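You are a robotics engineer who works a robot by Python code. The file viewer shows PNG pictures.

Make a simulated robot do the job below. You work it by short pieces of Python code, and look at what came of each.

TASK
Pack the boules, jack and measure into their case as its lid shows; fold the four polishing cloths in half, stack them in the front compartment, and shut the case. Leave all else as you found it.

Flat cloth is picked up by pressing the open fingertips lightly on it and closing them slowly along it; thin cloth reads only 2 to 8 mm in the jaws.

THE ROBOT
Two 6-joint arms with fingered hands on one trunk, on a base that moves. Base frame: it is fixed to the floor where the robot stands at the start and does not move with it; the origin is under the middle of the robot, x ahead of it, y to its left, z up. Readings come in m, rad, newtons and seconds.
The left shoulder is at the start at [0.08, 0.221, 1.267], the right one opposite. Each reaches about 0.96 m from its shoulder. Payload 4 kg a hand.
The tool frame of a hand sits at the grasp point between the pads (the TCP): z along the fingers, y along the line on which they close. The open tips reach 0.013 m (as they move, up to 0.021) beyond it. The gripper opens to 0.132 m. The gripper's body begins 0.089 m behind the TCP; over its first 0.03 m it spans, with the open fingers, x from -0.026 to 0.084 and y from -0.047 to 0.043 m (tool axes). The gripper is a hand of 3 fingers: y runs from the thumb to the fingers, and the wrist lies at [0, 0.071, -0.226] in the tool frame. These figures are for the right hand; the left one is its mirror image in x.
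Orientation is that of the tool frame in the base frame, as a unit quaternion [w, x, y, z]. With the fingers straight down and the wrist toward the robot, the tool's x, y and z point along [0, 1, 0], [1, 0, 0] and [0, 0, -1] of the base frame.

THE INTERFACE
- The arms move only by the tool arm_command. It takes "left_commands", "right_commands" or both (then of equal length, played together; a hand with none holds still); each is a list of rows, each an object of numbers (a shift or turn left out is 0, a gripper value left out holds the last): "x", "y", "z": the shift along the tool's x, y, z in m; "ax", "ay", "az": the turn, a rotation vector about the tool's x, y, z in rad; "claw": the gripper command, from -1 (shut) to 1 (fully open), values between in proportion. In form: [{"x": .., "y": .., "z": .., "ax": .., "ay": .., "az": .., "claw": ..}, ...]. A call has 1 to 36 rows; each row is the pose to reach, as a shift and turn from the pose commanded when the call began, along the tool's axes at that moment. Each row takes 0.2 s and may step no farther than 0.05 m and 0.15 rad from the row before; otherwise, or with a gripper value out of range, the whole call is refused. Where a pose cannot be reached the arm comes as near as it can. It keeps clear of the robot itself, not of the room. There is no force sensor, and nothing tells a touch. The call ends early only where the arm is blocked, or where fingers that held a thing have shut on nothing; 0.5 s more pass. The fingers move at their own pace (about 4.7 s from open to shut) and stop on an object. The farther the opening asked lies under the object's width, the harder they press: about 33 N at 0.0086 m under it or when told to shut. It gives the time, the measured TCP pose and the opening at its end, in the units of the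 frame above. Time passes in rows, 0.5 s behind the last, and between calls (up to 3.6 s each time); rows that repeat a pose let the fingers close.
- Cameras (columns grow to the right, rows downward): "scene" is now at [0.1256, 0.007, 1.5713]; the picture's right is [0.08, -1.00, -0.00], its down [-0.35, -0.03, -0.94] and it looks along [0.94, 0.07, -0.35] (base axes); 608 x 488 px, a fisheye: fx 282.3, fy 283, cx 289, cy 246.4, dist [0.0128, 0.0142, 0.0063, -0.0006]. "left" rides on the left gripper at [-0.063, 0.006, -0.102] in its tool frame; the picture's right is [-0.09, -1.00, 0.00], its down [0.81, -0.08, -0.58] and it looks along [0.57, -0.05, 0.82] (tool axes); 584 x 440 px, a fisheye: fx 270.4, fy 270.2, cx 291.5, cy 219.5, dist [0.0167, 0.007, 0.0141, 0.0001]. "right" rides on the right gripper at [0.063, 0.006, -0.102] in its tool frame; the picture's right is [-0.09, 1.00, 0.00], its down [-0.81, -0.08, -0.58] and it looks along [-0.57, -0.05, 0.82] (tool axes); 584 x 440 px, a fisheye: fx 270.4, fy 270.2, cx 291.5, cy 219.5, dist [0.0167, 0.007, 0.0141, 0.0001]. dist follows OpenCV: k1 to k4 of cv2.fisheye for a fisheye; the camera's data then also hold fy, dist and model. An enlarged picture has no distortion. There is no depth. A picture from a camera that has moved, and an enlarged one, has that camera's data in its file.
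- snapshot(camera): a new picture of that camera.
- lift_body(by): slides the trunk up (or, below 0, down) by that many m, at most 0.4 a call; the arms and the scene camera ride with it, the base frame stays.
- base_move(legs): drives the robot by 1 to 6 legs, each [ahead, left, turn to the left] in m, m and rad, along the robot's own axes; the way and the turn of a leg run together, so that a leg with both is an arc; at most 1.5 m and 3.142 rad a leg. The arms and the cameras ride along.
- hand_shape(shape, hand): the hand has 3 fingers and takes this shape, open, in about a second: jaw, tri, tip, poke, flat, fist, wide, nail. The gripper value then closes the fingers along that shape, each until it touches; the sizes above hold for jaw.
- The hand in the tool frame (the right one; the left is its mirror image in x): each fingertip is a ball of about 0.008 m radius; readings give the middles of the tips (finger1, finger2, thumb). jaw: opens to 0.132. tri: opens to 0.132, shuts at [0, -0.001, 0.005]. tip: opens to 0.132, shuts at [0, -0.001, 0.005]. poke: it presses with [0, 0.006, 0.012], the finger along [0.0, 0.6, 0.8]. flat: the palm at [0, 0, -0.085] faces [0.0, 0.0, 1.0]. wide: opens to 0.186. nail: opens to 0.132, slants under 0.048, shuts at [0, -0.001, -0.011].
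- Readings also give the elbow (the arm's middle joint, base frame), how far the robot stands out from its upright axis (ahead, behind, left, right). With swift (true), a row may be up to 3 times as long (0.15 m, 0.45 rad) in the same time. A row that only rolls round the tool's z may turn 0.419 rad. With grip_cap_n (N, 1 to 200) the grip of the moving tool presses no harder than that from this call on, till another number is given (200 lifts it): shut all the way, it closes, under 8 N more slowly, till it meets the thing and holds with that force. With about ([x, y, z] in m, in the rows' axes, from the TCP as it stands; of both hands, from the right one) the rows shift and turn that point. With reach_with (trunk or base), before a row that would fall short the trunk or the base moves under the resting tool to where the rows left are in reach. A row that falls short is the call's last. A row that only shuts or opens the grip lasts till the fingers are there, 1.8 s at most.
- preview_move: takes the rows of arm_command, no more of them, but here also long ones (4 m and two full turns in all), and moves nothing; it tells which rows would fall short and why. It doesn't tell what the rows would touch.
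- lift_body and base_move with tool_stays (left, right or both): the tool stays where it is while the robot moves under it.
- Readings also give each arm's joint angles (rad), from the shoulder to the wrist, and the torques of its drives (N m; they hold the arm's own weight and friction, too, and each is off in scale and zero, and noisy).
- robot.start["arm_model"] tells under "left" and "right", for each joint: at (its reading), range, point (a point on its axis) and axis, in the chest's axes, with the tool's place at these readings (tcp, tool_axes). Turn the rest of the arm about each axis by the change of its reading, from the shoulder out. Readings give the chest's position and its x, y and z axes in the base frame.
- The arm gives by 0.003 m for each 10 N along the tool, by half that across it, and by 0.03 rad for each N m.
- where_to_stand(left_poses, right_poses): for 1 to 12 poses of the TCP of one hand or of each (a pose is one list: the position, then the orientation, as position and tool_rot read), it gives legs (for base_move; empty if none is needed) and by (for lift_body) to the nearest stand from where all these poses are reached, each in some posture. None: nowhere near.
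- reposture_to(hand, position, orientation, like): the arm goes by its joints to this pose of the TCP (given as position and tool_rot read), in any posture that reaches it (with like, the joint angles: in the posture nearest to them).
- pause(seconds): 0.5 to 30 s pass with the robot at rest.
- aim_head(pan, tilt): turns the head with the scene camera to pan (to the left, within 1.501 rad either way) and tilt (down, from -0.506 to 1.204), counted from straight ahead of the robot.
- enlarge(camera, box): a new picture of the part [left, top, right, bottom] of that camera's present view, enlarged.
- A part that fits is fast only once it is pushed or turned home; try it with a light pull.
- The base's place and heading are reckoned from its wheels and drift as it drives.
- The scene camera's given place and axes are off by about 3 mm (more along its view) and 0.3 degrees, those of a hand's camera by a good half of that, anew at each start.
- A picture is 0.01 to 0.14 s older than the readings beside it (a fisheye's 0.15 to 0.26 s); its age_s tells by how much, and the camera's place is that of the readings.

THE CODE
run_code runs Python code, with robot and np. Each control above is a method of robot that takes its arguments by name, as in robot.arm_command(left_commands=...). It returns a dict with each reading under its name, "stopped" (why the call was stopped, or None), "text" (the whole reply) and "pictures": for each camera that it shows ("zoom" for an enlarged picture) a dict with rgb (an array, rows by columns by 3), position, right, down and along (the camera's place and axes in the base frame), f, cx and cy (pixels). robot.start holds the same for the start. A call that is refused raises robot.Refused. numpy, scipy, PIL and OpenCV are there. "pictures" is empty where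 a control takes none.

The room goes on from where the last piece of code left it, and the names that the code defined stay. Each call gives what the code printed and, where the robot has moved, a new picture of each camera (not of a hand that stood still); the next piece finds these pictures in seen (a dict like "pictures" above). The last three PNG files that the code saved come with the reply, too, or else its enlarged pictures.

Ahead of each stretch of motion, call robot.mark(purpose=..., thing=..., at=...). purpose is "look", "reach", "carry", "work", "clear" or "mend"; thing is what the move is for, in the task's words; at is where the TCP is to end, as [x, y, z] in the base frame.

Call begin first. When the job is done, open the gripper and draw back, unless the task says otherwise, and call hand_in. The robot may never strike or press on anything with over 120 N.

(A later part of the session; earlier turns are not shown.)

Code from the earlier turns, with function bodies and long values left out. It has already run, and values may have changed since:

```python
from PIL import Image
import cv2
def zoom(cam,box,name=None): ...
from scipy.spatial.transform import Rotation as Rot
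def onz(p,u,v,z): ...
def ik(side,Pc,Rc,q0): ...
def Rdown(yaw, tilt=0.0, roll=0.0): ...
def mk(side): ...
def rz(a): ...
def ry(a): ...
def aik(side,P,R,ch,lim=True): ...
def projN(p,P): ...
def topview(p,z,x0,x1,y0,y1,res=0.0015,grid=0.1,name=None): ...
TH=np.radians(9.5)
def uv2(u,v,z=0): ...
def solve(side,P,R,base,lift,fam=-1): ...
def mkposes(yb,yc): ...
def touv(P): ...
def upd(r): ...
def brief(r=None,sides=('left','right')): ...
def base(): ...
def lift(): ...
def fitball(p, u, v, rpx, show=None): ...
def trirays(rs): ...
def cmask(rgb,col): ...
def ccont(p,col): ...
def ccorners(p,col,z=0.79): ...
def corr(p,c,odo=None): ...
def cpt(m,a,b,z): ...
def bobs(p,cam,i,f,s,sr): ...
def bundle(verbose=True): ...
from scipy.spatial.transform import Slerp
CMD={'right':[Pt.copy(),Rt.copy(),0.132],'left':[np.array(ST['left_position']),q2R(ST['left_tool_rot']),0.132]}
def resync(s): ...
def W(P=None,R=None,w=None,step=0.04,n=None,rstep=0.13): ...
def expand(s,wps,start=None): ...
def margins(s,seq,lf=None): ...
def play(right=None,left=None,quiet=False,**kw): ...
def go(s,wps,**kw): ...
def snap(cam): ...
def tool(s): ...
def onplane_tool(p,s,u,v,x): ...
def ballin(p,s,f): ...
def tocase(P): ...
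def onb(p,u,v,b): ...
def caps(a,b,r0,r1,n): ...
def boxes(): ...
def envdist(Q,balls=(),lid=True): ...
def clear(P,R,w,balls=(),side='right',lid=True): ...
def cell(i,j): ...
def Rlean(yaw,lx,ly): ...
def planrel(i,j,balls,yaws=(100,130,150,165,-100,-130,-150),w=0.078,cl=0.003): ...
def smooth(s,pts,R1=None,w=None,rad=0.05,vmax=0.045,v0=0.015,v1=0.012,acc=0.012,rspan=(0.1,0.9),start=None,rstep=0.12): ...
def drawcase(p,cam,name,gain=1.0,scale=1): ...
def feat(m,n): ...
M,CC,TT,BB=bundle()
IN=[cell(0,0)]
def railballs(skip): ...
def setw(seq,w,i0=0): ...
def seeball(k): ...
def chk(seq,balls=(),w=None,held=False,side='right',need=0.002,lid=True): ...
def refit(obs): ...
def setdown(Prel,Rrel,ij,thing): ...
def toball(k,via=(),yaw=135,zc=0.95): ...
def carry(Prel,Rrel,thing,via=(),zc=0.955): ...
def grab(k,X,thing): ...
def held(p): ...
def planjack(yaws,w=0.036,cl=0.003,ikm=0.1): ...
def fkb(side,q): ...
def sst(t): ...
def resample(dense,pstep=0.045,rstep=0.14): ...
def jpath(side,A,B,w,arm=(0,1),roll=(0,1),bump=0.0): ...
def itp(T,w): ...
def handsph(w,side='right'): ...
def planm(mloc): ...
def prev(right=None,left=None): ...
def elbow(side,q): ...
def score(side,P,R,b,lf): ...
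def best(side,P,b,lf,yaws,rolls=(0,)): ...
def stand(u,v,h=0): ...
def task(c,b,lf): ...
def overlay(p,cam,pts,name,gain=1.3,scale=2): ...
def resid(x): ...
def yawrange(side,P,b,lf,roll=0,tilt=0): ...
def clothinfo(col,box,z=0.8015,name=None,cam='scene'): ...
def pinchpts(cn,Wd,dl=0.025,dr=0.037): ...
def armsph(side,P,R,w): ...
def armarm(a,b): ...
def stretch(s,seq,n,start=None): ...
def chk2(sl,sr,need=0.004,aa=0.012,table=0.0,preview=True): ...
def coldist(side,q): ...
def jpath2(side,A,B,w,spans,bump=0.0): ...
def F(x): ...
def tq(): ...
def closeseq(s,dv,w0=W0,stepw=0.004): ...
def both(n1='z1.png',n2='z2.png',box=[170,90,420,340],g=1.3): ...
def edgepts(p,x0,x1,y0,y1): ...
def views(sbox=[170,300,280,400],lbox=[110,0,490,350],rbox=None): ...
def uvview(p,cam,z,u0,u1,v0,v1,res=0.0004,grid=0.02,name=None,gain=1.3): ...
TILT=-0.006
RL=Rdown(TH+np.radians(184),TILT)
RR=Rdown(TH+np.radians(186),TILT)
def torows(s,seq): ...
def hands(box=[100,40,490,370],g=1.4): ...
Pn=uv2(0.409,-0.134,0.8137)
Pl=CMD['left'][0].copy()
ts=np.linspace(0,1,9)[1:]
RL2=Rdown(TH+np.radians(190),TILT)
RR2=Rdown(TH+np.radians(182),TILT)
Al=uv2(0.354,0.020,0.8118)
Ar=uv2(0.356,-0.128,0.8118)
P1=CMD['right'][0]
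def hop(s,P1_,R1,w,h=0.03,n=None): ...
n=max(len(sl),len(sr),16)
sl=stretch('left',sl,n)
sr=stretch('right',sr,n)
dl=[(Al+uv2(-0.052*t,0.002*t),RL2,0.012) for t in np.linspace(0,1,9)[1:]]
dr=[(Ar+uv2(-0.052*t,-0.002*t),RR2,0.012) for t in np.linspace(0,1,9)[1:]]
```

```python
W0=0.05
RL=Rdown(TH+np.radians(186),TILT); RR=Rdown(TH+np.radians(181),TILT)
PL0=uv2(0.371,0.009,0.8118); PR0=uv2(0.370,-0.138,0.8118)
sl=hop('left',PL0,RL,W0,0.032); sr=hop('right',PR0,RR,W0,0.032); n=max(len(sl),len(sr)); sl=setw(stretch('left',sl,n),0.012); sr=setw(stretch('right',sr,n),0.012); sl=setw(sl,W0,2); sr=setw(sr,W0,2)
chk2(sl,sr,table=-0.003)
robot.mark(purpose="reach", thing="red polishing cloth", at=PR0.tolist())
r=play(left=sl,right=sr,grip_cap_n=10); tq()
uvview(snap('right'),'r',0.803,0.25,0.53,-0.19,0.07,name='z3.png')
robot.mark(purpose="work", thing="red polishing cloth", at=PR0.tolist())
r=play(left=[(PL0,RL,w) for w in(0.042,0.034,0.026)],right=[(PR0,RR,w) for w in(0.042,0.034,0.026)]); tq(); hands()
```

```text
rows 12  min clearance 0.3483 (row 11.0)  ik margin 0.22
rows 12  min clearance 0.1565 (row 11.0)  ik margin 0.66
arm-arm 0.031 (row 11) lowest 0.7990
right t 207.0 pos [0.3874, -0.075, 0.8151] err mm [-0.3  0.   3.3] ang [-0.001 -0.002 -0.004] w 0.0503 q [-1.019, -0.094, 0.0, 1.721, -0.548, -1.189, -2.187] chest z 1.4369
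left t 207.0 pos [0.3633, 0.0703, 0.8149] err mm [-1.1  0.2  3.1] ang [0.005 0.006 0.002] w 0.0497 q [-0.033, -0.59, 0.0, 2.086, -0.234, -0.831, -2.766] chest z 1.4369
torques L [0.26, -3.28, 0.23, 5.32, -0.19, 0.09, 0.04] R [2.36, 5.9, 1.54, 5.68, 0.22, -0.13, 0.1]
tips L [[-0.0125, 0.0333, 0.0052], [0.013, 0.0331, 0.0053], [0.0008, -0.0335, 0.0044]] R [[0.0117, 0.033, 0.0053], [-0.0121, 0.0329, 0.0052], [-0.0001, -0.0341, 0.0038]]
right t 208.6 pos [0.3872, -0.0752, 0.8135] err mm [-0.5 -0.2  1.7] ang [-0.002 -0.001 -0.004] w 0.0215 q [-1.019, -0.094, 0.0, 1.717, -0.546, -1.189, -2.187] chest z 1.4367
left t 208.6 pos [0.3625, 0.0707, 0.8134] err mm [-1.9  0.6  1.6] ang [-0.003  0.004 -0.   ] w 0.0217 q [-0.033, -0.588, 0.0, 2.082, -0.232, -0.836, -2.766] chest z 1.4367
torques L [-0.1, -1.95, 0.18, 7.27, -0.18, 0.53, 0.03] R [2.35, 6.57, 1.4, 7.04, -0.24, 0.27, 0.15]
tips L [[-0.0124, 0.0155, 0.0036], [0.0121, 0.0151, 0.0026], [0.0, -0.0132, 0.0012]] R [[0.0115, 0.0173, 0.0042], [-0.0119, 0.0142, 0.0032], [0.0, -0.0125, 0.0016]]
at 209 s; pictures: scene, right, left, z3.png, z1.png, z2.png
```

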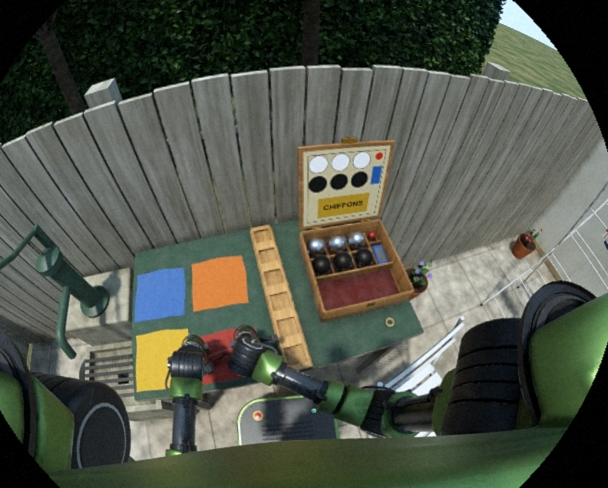

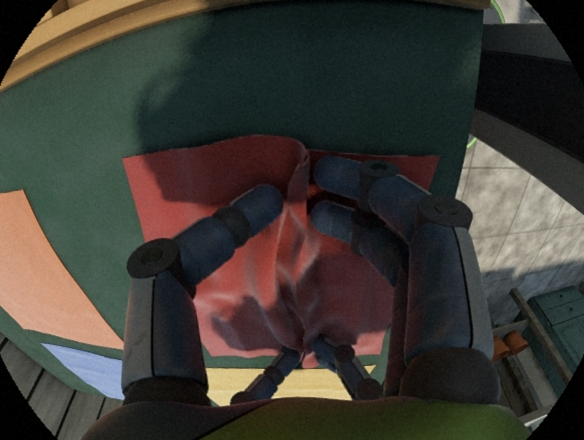

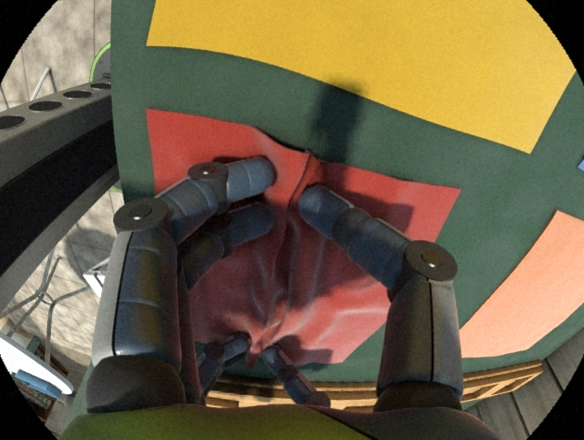

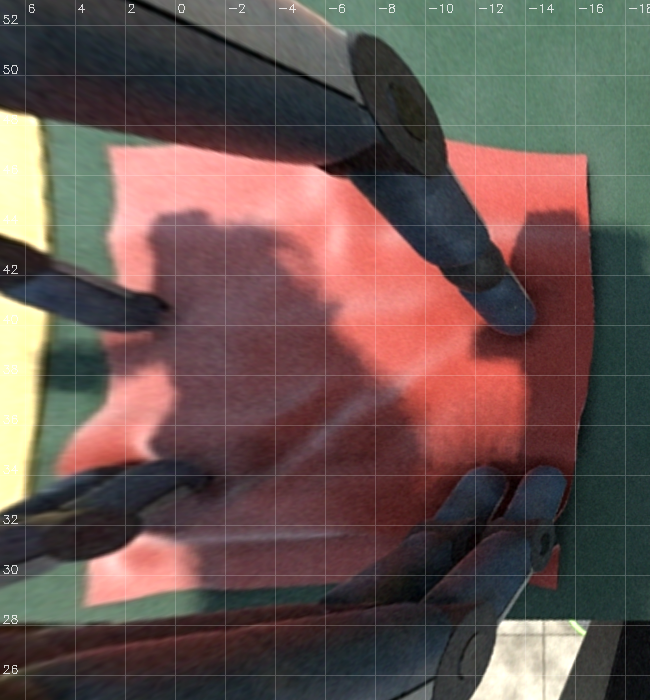

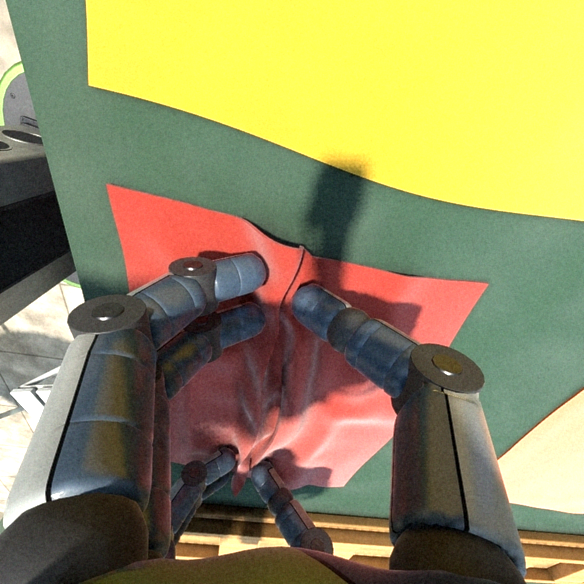

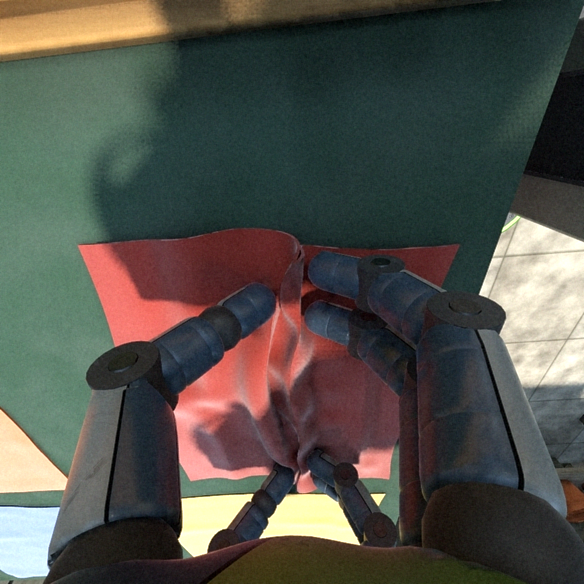

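```python
r=play(left=[(PL0,RL,0.0)],right=[(PR0,RR,0.0)]); tq()
uvview(snap('left'),'l',0.803,0.25,0.53,-0.19,0.07,name='z3.png')
sl=smooth('left',[PL0+uv2(0.004,0.001,0.035)],vmax=0.01,v0=0.005,v1=0.008); sr=smooth('right',[PR0+uv2(0.004,-0.001,0.035)],vmax=0.01,v0=0.005,v1=0.008)
r=play(left=sl,right=sr); tq(); hands()
```

```text
right t 210.8 pos [0.3869, -0.0753, 0.8137] err mm [-0.8 -0.3  1.9] ang [-0.001  0.001 -0.004] w 0.0083 q [-1.021, -0.094, 0.0, 1.717, -0.548, -1.189, -2.187] chest z 1.4368
left t 210.8 pos [0.3626, 0.0703, 0.8135] err mm [-1.8  0.2  1.7] ang [-0.003  0.002  0.002] w 0.0072 q [-0.037, -0.586, 0.0, 2.082, -0.237, -0.84, -2.763] chest z 1.4368
torques L [-0.33, -0.92, 0.24, 6.11, 0.35, 0.82, 0.24] R [1.64, 6.83, 1.52, 6.9, 0.13, 0.21, 0.18]
tips L [[-0.0113, 0.0097, 0.004], [0.0119, 0.009, 0.0034], [-0.0002, -0.0069, 0.0027]] R [[0.0121, 0.0097, 0.0038], [-0.0122, 0.0066, 0.0025], [-0.0005, -0.0063, 0.0001]]
right t 212.1 pos [0.3917, -0.0753, 0.8473] err mm [-0.1  0.1  0.5] ang [-0.002 -0.001 -0.004] w 0.0069 q [-1.011, -0.091, 0.0, 1.812, -0.525, -1.267, -2.25] chest z 1.4367
left t 212.1 pos [0.3677, 0.0722, 0.8467] err mm [-0.5  0.4 -0.1] ang [-0.003  0.004 -0.   ] w 0.0054 q [-0.023, -0.588, 0.0, 2.182, -0.208, -0.929, -2.806] chest z 1.4367
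torques L [-0.28, -1.09, 0.27, 7.8, -0.27, 0.37, -0.04] R [2.56, 7.91, 1.4, 8.31, -0.11, -0.15, 0.07]
tips L [[-0.0115, 0.0095, 0.0039], [0.0119, 0.009, 0.0034], [0.0004, -0.0078, 0.0023]] R [[0.0121, 0.0083, 0.0035], [-0.0122, 0.0066, 0.0025], [-0.0005, -0.0063, 0.0001]]
at 212 s; pictures: scene, right, left, z3.png, z1.png, z2.png
```

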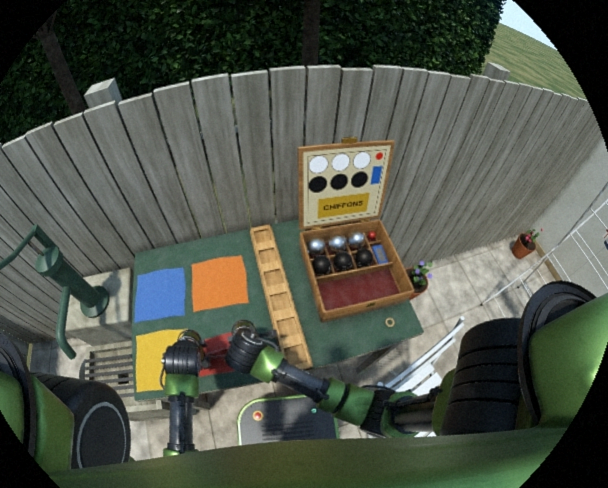

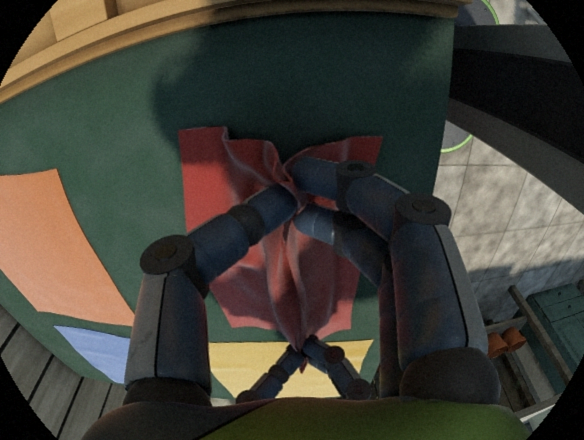

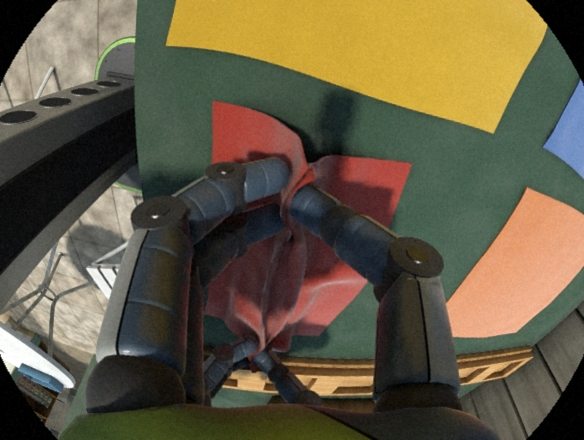

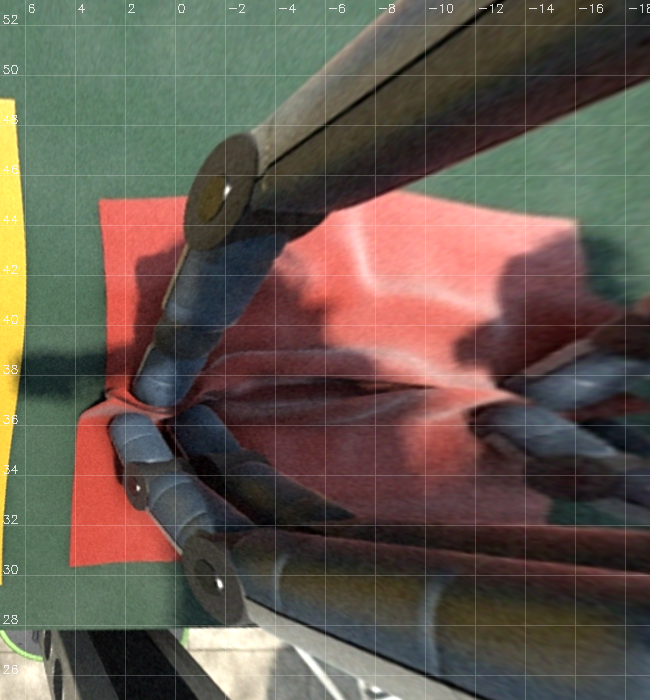

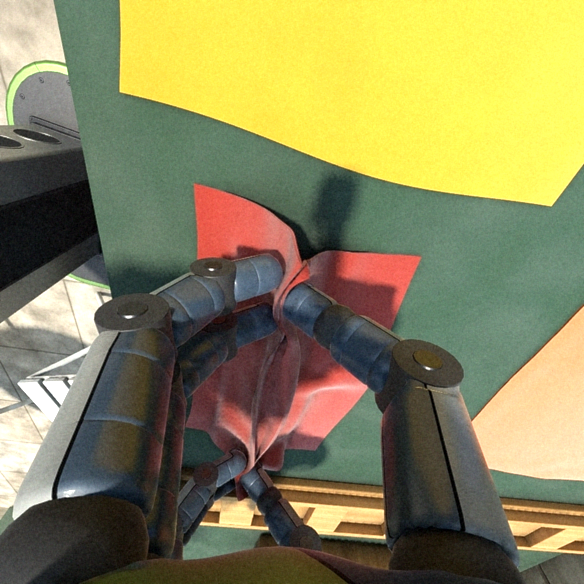

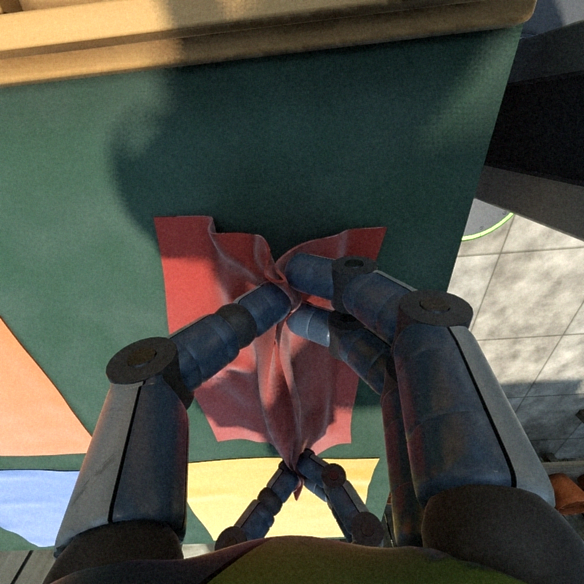

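```python
def Rc(yaw,lr=0,lf=0,tilt=0):
    # yaw in table axes; lr: lean to the right, lf: lean away from the robot (degrees)
    return rz(TH)@Rot.from_rotvec([np.radians(lr),np.radians(lf),0]).as_matrix()@Rdown(np.radians(yaw),tilt)
KEY=[(0.37,0.94),(0.28,0.91),(0.243,0.843),(0.222,0.827),(0.204,0.832),(0.215,0.93)]
BC=0.138; HS=0.0745
for s,bb,ys,ls in(('right',BC+HS,(130,140,150,160),(0,8,16)),('left',BC-HS,(150,160,170,180),(0,-8))):
    for y in ys:
        for l in ls:
            R=Rc(y,l); ms=[]
            for a,z in KEY:
                q,m=solve(s,cpt(M,a,bb,z),R,base(),lift()); ms.append(round(float(score(s,cpt(M,a,bb,z),R,base(),lift())) if q is not None and q[6]<0 else -1,2))
            print(s,y,l,ms,round(min(clear(cpt(M,a,bb,z),R,0.012,IN,s).min() for a,z in KEY),4))
for yl,ll,yr,lr in((160,0,135,0),(160,-8,140,8),(170,-8,140,8),(170,-8,145,16),(150,0,135,8)):
    print(yl,ll,yr,lr,round(armarm((cpt(M,0.222,BC-HS,0.827),Rc(yl,ll),0.01),(cpt(M,0.222,BC+HS,0.827),Rc(yr,lr),0.01)),3))
```

```text
right 130 0 [0.18, 0.32, 0.43, 0.47, 0.48, 0.36] 0.0069
right 130 8 [0.12, 0.27, 0.34, 0.38, 0.39, 0.33] 0.0051
right 130 16 [0.09, 0.23, 0.28, 0.3, 0.32, 0.3] 0.0028
right 140 0 [-0.03, 0.12, 0.2, 0.24, 0.25, 0.17] 0.0038
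right 140 8 [-0.07, 0.07, 0.13, 0.15, 0.17, 0.14] 0.0025
right 140 16 [-0.09, 0.04, 0.07, 0.09, 0.11, 0.12] 0.0
right 150 0 [-1, -0.09, -0.04, -0.01, 0.01, -0.03] 0.0015
right 150 8 [-1, -0.13, -0.1, -0.08, -0.06, -0.05] 0.0003
right 150 16 [-1, -1, -1, -0.14, -0.11, -0.06] -0.0014
right 160 0 [-1, -1, -1, -1, -1, -1] 0.0001
right 160 8 [-1, -1, -1, -1, -1, -1] -0.0011
right 160 16 [-1, -1, -1, -1, -1, -1] -0.0021
left 150 0 [0.54, 0.44, 0.47, 0.47, 0.44, 0.34] 0.0015
left 150 -8 [0.56, 0.46, 0.47, 0.46, 0.42, 0.35] 0.0028
left 160 0 [0.56, 0.63, 0.68, 0.55, 0.51, 0.53] 0.0001
left 160 -8 [0.56, 0.66, 0.7, 0.67, 0.63, 0.55] 0.001
left 170 0 [0.47, 0.66, 0.63, 0.5, 0.46, 0.71] -0.0007
left 170 -8 [0.56, 0.76, 0.75, 0.64, 0.6, 0.74] -0.0002
left 180 0 [0.38, 0.58, 0.57, 0.43, 0.39, 0.64] -0.0009
left 180 -8 [0.46, 0.66, 0.71, 0.59, 0.55, 0.71] -0.001
160 0 135 0 0.003
160 -8 140 8 0.058
170 -8 140 8 0.046
170 -8 145 16 0.071
150 0 135 8 0.039
at 212 s; pictures: none, as the robot has not moved
```

```python
def duo(keys,rad=0.04,vmax=0.03,v0=0.01,v1=0.008,acc=0.006,rstep=0.1):
    """keys: (PL,PR,RL,RR,w); both hands on one clock, corners rounded"""
    ks=[(CMD['left'][0],CMD['right'][0],CMD['left'][1],CMD['right'][1],CMD['left'][2])]+list(keys)
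    X=np.array([np.r_[k[0],k[1]] for k in ks]); C=(X[:,:3]+X[:,3:])/2; S=np.r_[0,np.cumsum(np.maximum(np.linalg.norm(np.diff(C,axis=0),axis=1),1e-3))]; L=S[-1]
    ss=np.linspace(0,L,600); D=np.stack([np.interp(ss,S,X[:,k]) for k in range(6)],1)
    for i in range(1,len(ks)-1):
        ra=min(rad,(S[i]-S[i-1])*(0.5 if i>1 else 0.8)); rb=min(rad,(S[i+1]-S[i])*(0.5 if i<len(ks)-2 else 0.8)); m=(ss>S[i]-ra)&(ss<S[i]+rb)
        A=X[i]+(X[i-1]-X[i])*ra/(S[i]-S[i-1]); B=X[i]+(X[i+1]-X[i])*rb/(S[i+1]-S[i]); t=((ss[m]-S[i]+ra)/(ra+rb))[:,None]; D[m]=(1-t)**2*A+2*t*(1-t)*X[i]+t*t*B
    sL=Slerp(S,Rot.from_matrix([k[2] for k in ks])); sR=Slerp(S,Rot.from_matrix([k[3] for k in ks])); ss=np.minimum(ss,L); QL=sL(ss); QR=sR(ss)
    da=np.maximum((QL[:-1].inv()*QL[1:]).magnitude(),(QR[:-1].inv()*QR[1:]).magnitude())
    dp=np.maximum(np.linalg.norm(np.diff(D[:,:3],axis=0),axis=1),np.linalg.norm(np.diff(D[:,3:],axis=0),axis=1))
    v=np.minimum(vmax,np.minimum(np.sqrt(v0**2+2*acc*ss),np.sqrt(v1**2+2*acc*(L-ss)))); T=np.r_[0,np.cumsum(np.maximum(np.maximum(dp/v[1:],da/rstep),1e-9))]; n=int(np.ceil(T[-1])); l=[]; r=[]
    for t in np.linspace(0,T[-1],n+1)[1:]:
        s=min(np.interp(t,T,ss),L); x=np.array([np.interp(s,ss,D[:,k]) for k in range(6)]); w=ks[min(int(np.searchsorted(S,s-1e-9)),len(ks)-1)][4]
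        l.append((x[:3],sL(s).as_matrix(),w)); r.append((x[3:],sR(s).as_matrix(),w))
    return l,r
def ck(a,z,yl=170,yr=138,w=0.0,bc=None,hs=None,lf=0):
    bc=BC if bc is None else bc; hs=HS if hs is None else hs
    return (cpt(M,a,bc-hs,z),cpt(M,a,bc+hs,z),Rc(yl,-8,lf),Rc(yr,8,lf),w)
def tk(u,v,z,yl,yr,w=0.0,hs=None,ln=4):
    hs=HS if hs is None else hs
    return (uv2(u,v+hs,z),uv2(u,v-hs,z),Rc(yl,-ln),Rc(yr,ln),w)
HS=0.0755
keys=[tk(0.378,-0.0645,0.925,186,176,ln=2),tk(0.378,-0.25,0.935,176,152,ln=6),ck(0.347,0.938,170,129)]
sl,sr=duo(keys); print(margins('left',sl).round(2),margins('right',sr).round(2)); chk2(sl,sr)
robot.mark(purpose="carry", thing="red polishing cloth", at=cpt(M,0.222,BC+HS,0.827).tolist())
r=play(left=sl,right=sr); tq(); hands(); Image.fromarray(zoom('scene',[290,270,420,400])['rgb']).save('z3.png')
```

```text
[0.18 0.16 0.14 0.17 0.17 0.18 0.2  0.23 0.26 0.3  0.35 0.41 0.47 0.53 0.56 0.56 0.57 0.58 0.59 0.6 ] [0.71 0.66 0.59 0.52 0.46 0.42 0.37 0.34 0.31 0.28 0.27 0.26 0.26 0.27 0.28 0.29 0.24 0.21 0.19 0.18]
rows 20  min clearance 0.0454 (row 19.0)  ik margin 0.14
rows 20  min clearance 0.0456 (row 13.5)  ik margin 0.18
arm-arm 0.024 (row 19) lowest 0.8469
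right t 216.7 pos [0.4674, -0.5281, 0.9376] err mm [ 0.1 -1.4 -0.4] ang [ 0.008 -0.001  0.001] w 0.0068 q [0.45, -0.18, 0.0, 2.182, -0.101, -1.407, -2.824] chest z 1.4367
left t 216.7 pos [0.4462, -0.3788, 0.9397] err mm [-1.6 -1.9  1.7] ang [-0.001  0.001 -0.   ] w 0.0045 q [-1.066, 0.248, 0.0, 1.669, -0.546, -1.417, -2.115] chest z 1.4367
torques L [0.48, 12.21, 0.2, 6.84, -0.58, -0.14, -0.2] R [3.03, 6.39, 1.57, 7.85, -0.29, 0.6, -0.02]
tips L [[-0.0118, 0.0084, 0.0048], [0.0118, 0.0082, 0.0036], [0.0004, -0.0078, 0.0023]] R [[0.0121, 0.0083, 0.0035], [-0.0122, 0.0083, 0.0048], [-0.0005, -0.0063, 0.0001]]
at 217 s; pictures: scene, right, left, z1.png, z2.png, z3.png
```

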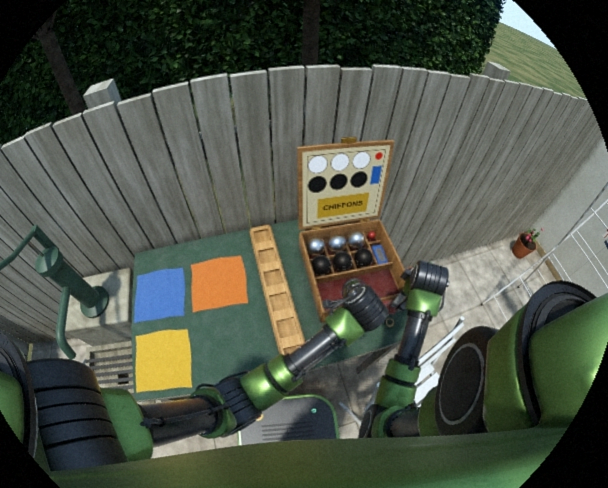

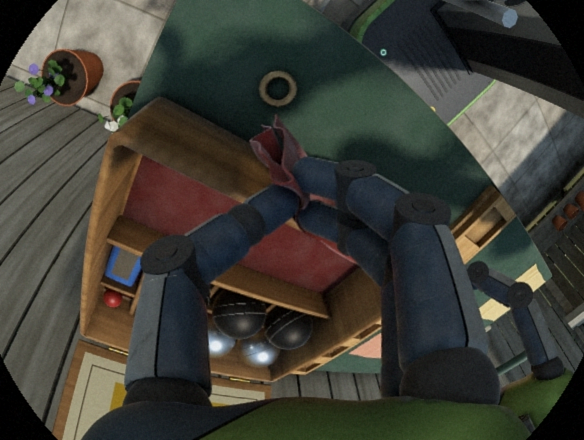

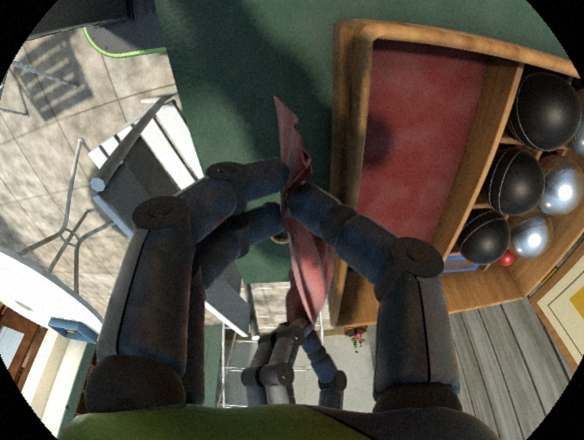

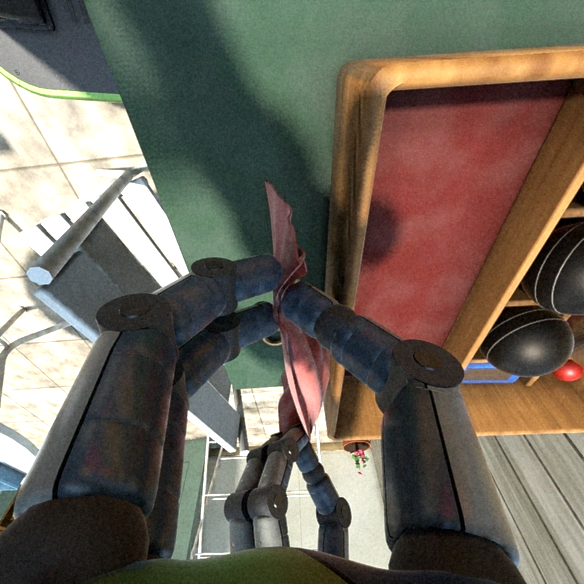

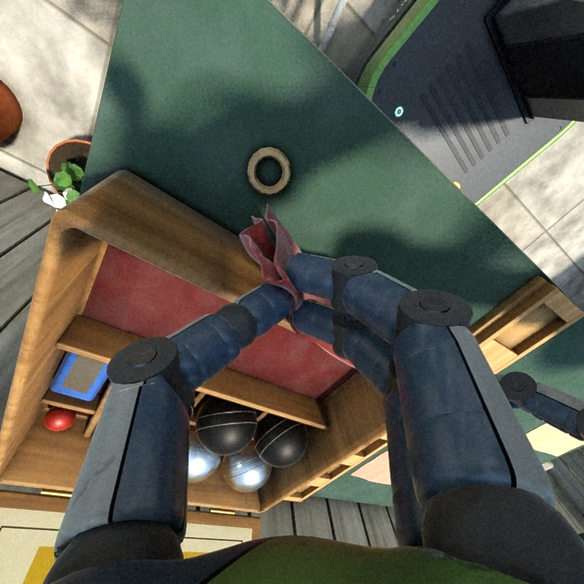

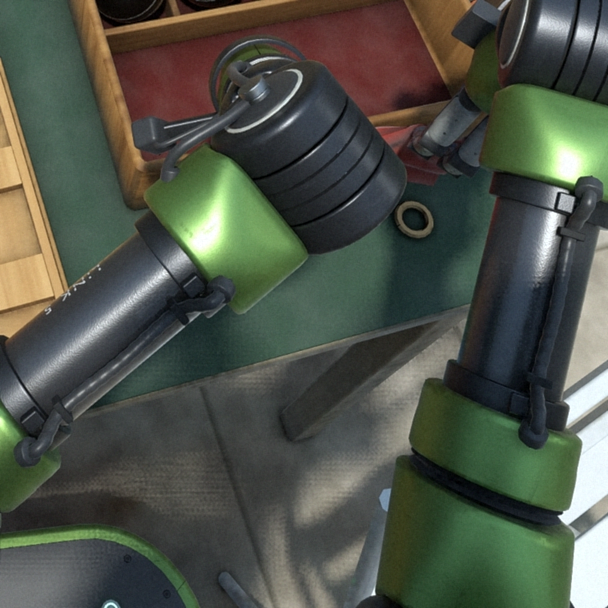

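```python
ZL=zoom('left',[235,85,355,205]); Image.fromarray(np.clip(ZL['rgb']*1.6,0,255).astype(np.uint8)).save('z1.png')
ZR=zoom('right',[225,105,335,215]); Image.fromarray(np.clip(ZR['rgb']*2.0,0,255).astype(np.uint8)).save('z2.png')
Image.fromarray(np.clip(zoom('left',[255,215,375,345])['rgb']*1.6,0,255).astype(np.uint8)).save('z3.png')
l9=corr(snap('left'),CC['l'])
for db in(0.02,0.03): print([onb(l9,u,v,BC-HS-db) for u,v in[(275,97),(297,117),(310,160)]])
```

```text
[array([0.3582, 0.0425, 0.8503]), array([0.3446, 0.0425, 0.8903]), array([0.3407, 0.0425, 0.9376])]
[array([0.3561, 0.0325, 0.883 ]), array([0.3449, 0.0325, 0.9158]), array([0.3418, 0.0325, 0.9545])]
at 217 s; pictures: z1.png, z2.png, z3.png
```

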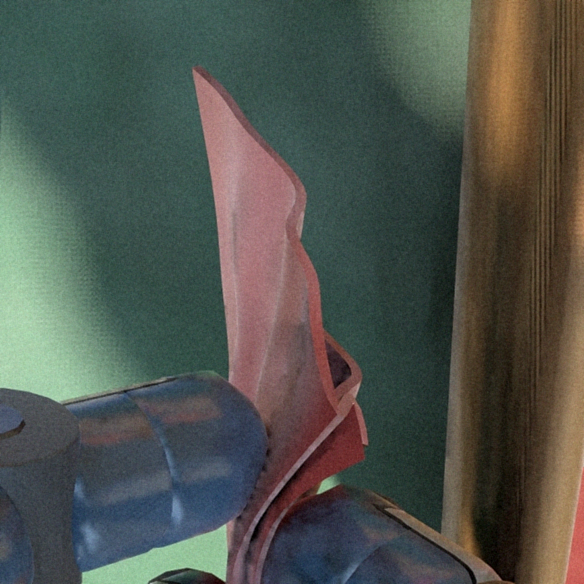

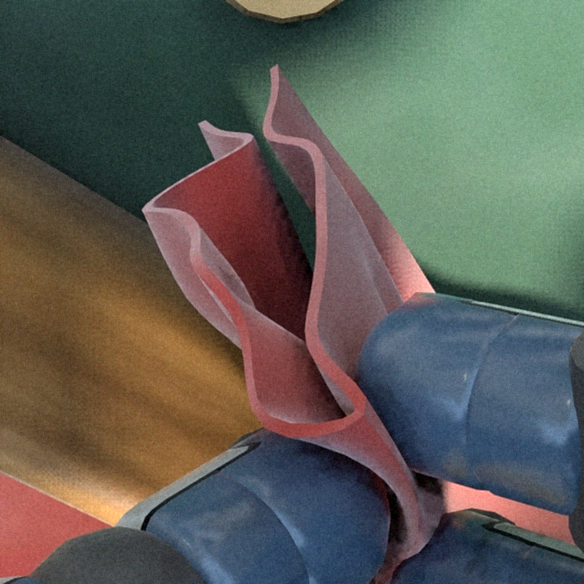

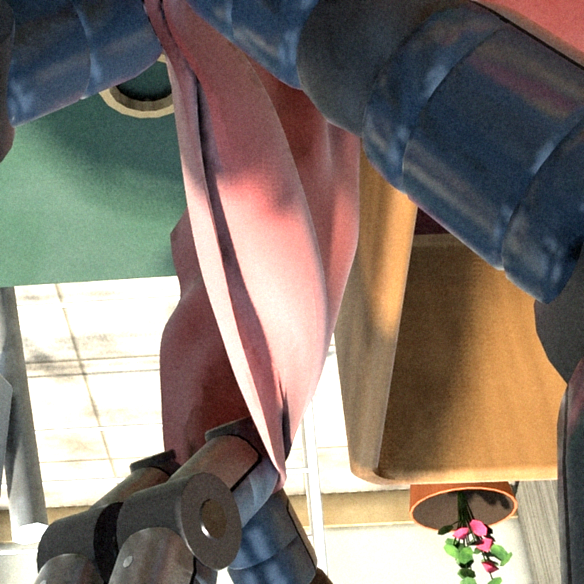

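```python
keys=[ck(0.283,0.917,170,136),ck(0.259,0.870,170,139),ck(0.243,0.843,170,141),ck(0.221,0.828,170,142)]
sl,sr=duo(keys,vmax=0.014,v0=0.008,v1=0.005,acc=0.003); chk2(sl,sr)
r=play(left=sl,right=sr); tq(); hands(g=1.7); Image.fromarray(zoom('scene',[290,230,420,360])['rgb']).save('z3.png')
```

```text
rows 14  min clearance 0.0066 (row 13.0)  ik margin 0.62
rows 14  min clearance 0.0078 (row 13.0)  ik margin 0.10
arm-arm 0.026 (row 0) lowest 0.8132
right t 221.0 pos [0.5918, -0.5107, 0.8279] err mm [-0.5 -0.3 -0.1] ang [0.004 0.001 0.002] w 0.0066 q [0.325, 0.058, 0.0, 1.606, -0.037, -1.038, -2.892] chest z 1.4367
left t 221.0 pos [0.571, -0.361, 0.8292] err mm [-1.7 -0.4  1.2] ang [-0.001 -0.002 -0.   ] w 0.0045 q [-0.843, 0.412, 0.0, 1.107, -0.517, -0.963, -2.107] chest z 1.4367
torques L [0.38, 14.75, 0.24, 7.24, -0.51, -0.04, -0.09] R [2.59, 10.66, 1.37, 8.47, -0.1, 0.38, 0.07]
tips L [[-0.0118, 0.0084, 0.0048], [0.0118, 0.0082, 0.0036], [0.0004, -0.0078, 0.0023]] R [[0.0121, 0.0083, 0.0035], [-0.0121, 0.0081, 0.0035], [-0.0005, -0.0063, 0.0001]]
at 221 s; pictures: scene, right, left, z1.png, z2.png, z3.png
```

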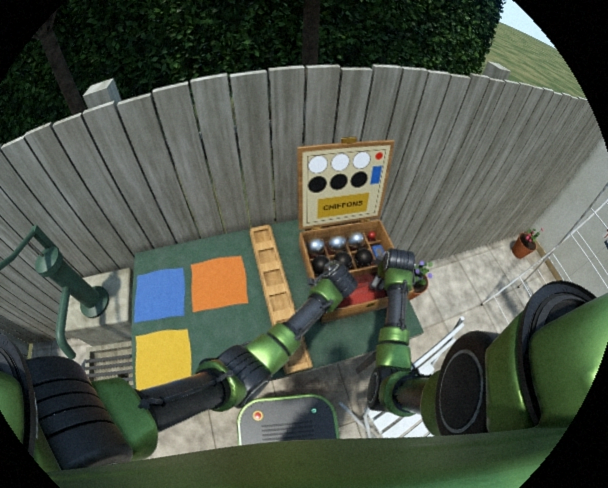

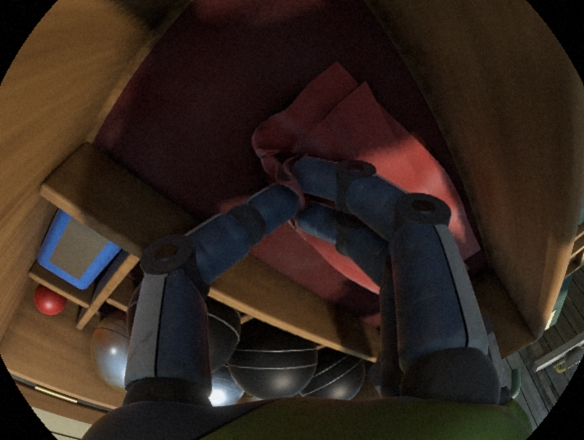

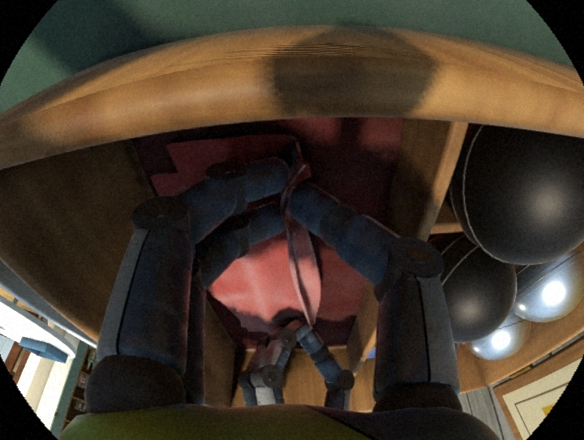

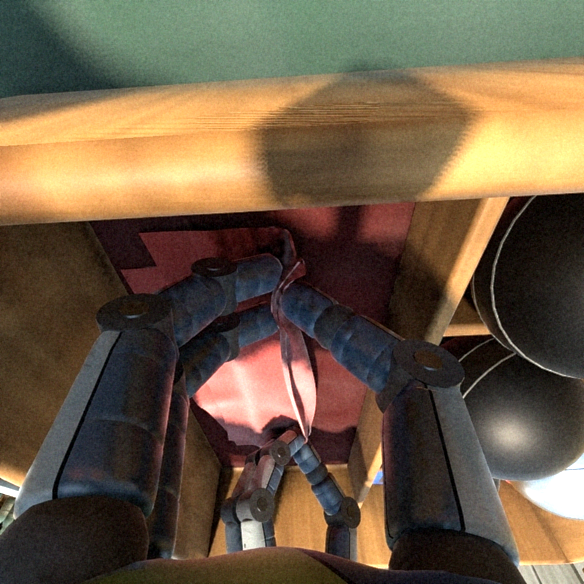

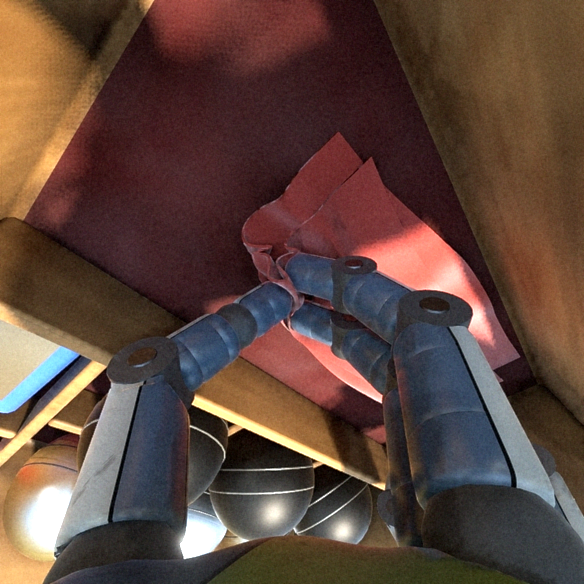

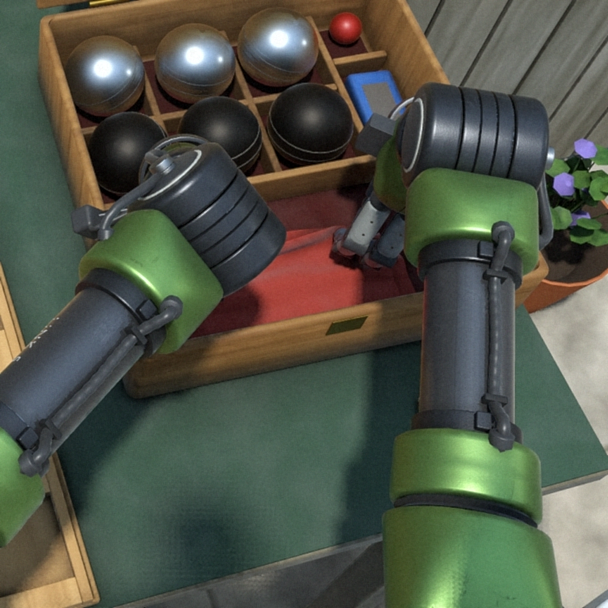

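```python
def release(z0,a0=0.221,a1=0.210,w=0.018):
    k0=ck(a0,z0,170,142,w); sl=[(k0[0],k0[2],w)]; sr=[(k0[1],k0[3],w)]
    old={s:list(CMD[s]) for s in CMD}; CMD['left']=list(sl[0]); CMD['right']=list(sr[0])
    l,r=duo([ck(a1,z0+0.004,170,142,w),ck(a1-0.004,z0+0.03,170,141,w),ck(0.222,0.915,170,138,w)],vmax=0.02,v0=0.004,v1=0.012,acc=0.003,rad=0.008)
    CMD.update(old); return sl+l,sr+r
sl,sr=release(0.828); chk2(sl,sr,need=0.001)
robot.mark(purpose="clear", thing="red polishing cloth", at=sr[-1][0].tolist())
r=play(left=sl,right=sr); tq(); hands(g=1.7)
def abview(p,cam,z,name,gain=1.5,res=0.0004):
    p=corr(p,CC[cam]); A,B=np.meshgrid(np.arange(0.15,0.33,res),np.arange(-0.02,0.325,res),indexing='ij'); P=np.stack([-A,-B,np.zeros_like(A)],-1)@rz(M['th']).T+[M['X0'],M['Y0'],z]
    x,y=projN(p,P); im=np.clip(cv2.remap(np.ascontiguousarray(p['rgb']),x.astype(np.float32),y.astype(np.float32),cv2.INTER_CUBIC)*gain,0,255).astype(np.uint8); ov=im.copy()
    for a in np.arange(0.16,0.33,0.02): j=int(round((a-0.15)/res)); cv2.line(ov,(0,j),(im.shape[1],j),(255,255,255),1); cv2.putText(im,'%d'%round(a*100),(2,j-2),0,0.4,(255,255,255),1)
    for b in np.arange(0,0.325,0.02): j=int(round((b+0.02)/res)); cv2.line(ov,(j,0),(j,im.shape[0]),(255,255,255),1); cv2.putText(im,'%d'%round(b*100),(j+2,12),0,0.4,(255,255,255),1)
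    im=cv2.addWeighted(im,0.85,ov,0.15,0)
    if name: Image.fromarray(im).save(name)
    return im
Image.fromarray(np.vstack([abview(snap('left'),'l',0.811,None),abview(snap('right'),'r',0.811,None)])).save('z3.png')
```

```text
rows 9  min clearance 0.0049 (row 2.0)  ik margin 0.77
rows 9  min clearance 0.0075 (row 2.0)  ik margin 0.11
arm-arm 0.046 (row 8) lowest 0.8130
right t 224.1 pos [0.5912, -0.5106, 0.9151] err mm [-0.1 -0.1  0.1] ang [-0.001 -0.003 -0.001] w 0.019 q [0.316, 0.087, 0.0, 1.831, -0.079, -1.307, -2.827] chest z 1.4367
left t 224.1 pos [0.5704, -0.3599, 0.9161] err mm [-1.3  0.9  1.1] ang [-0.004 -0.002 -0.   ] w 0.0177 q [-0.843, 0.398, 0.0, 1.381, -0.45, -1.196, -2.244] chest z 1.4367
torques L [0.53, 16.11, 0.15, 7.71, -0.22, 0.36, 0.02] R [1.9, 10.79, 1.32, 8.74, 0.39, 0.06, 0.07]
tips L [[-0.0116, 0.0167, 0.005], [0.012, 0.0168, 0.0054], [-0.0008, -0.0182, 0.0042]] R [[0.0117, 0.0179, 0.0043], [-0.0118, 0.0168, 0.0046], [-0.0005, -0.0181, 0.0041]]
at 224 s; pictures: scene, right, left, z1.png, z2.png, z3.png
```

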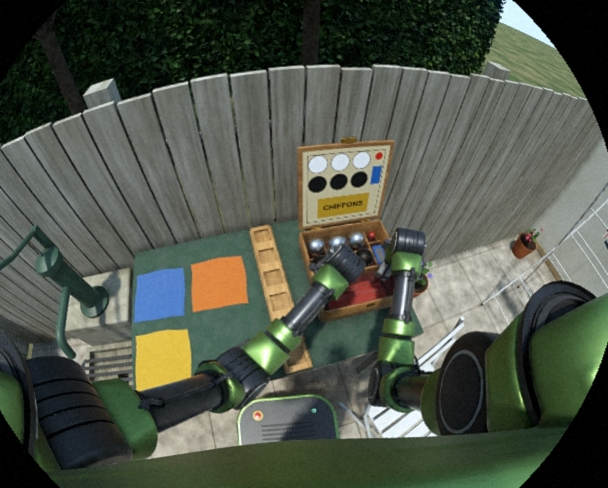

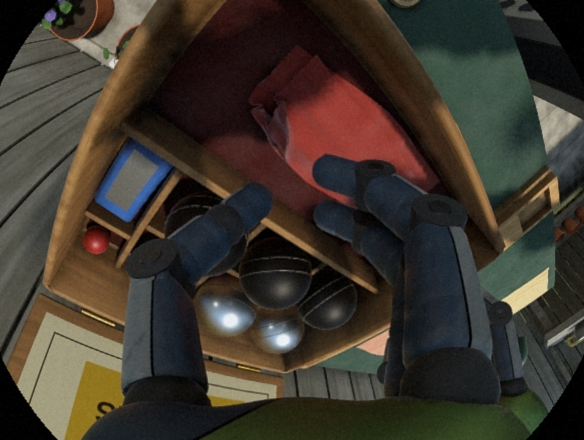

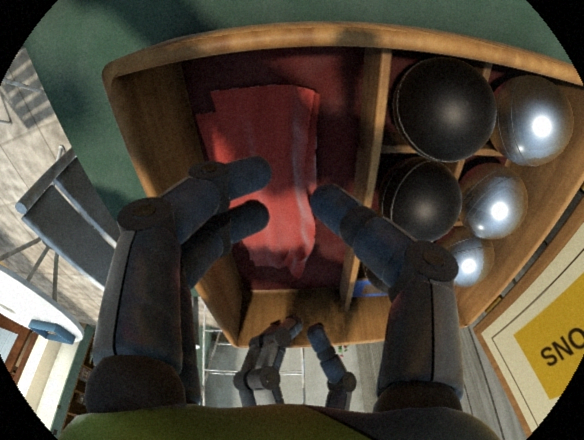

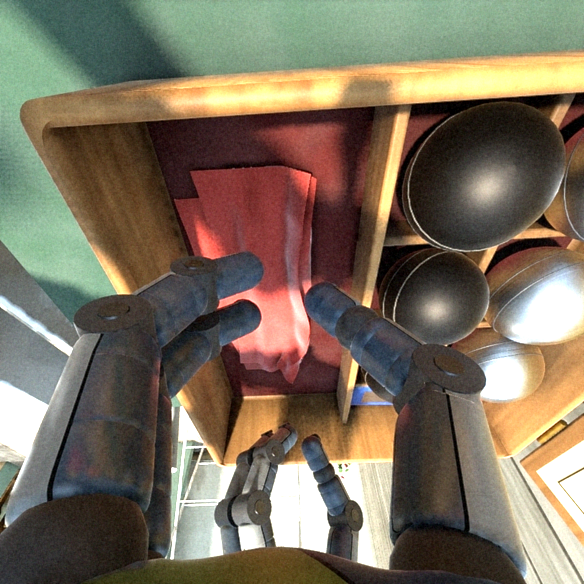

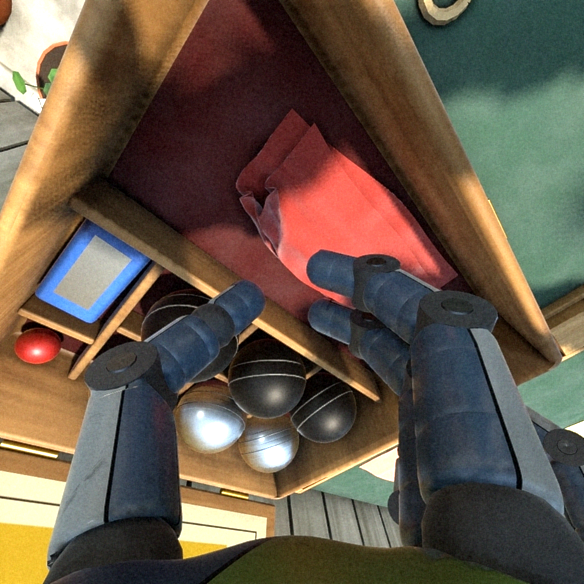

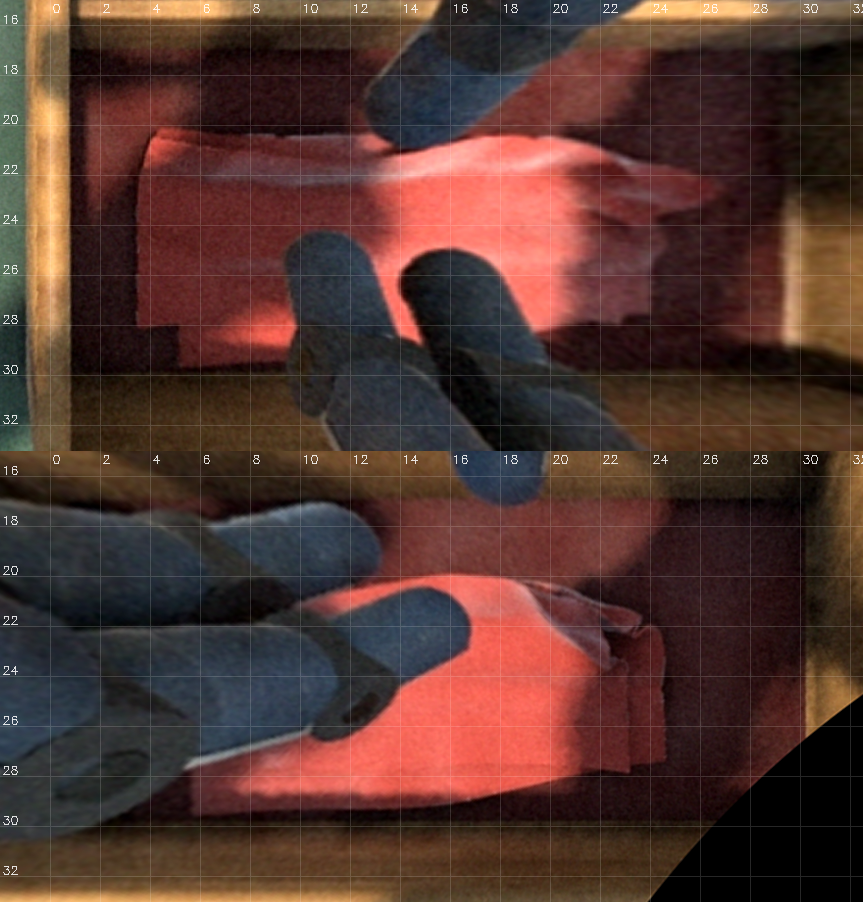

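```python
Image.fromarray(np.clip(zoom('right',[230,40,350,190])['rgb']*2.0,0,255).astype(np.uint8)).save('z1.png')
Image.fromarray(np.clip(zoom('left',[235,200,335,300])['rgb']*2.0,0,255).astype(np.uint8)).save('z2.png')
Image.fromarray(np.clip(zoom('scene',[325,262,405,322])['rgb']*1.3,0,255).astype(np.uint8)).save('z3.png')
```

```text
at 224 s; pictures: z1.png, z2.png, z3.png
```

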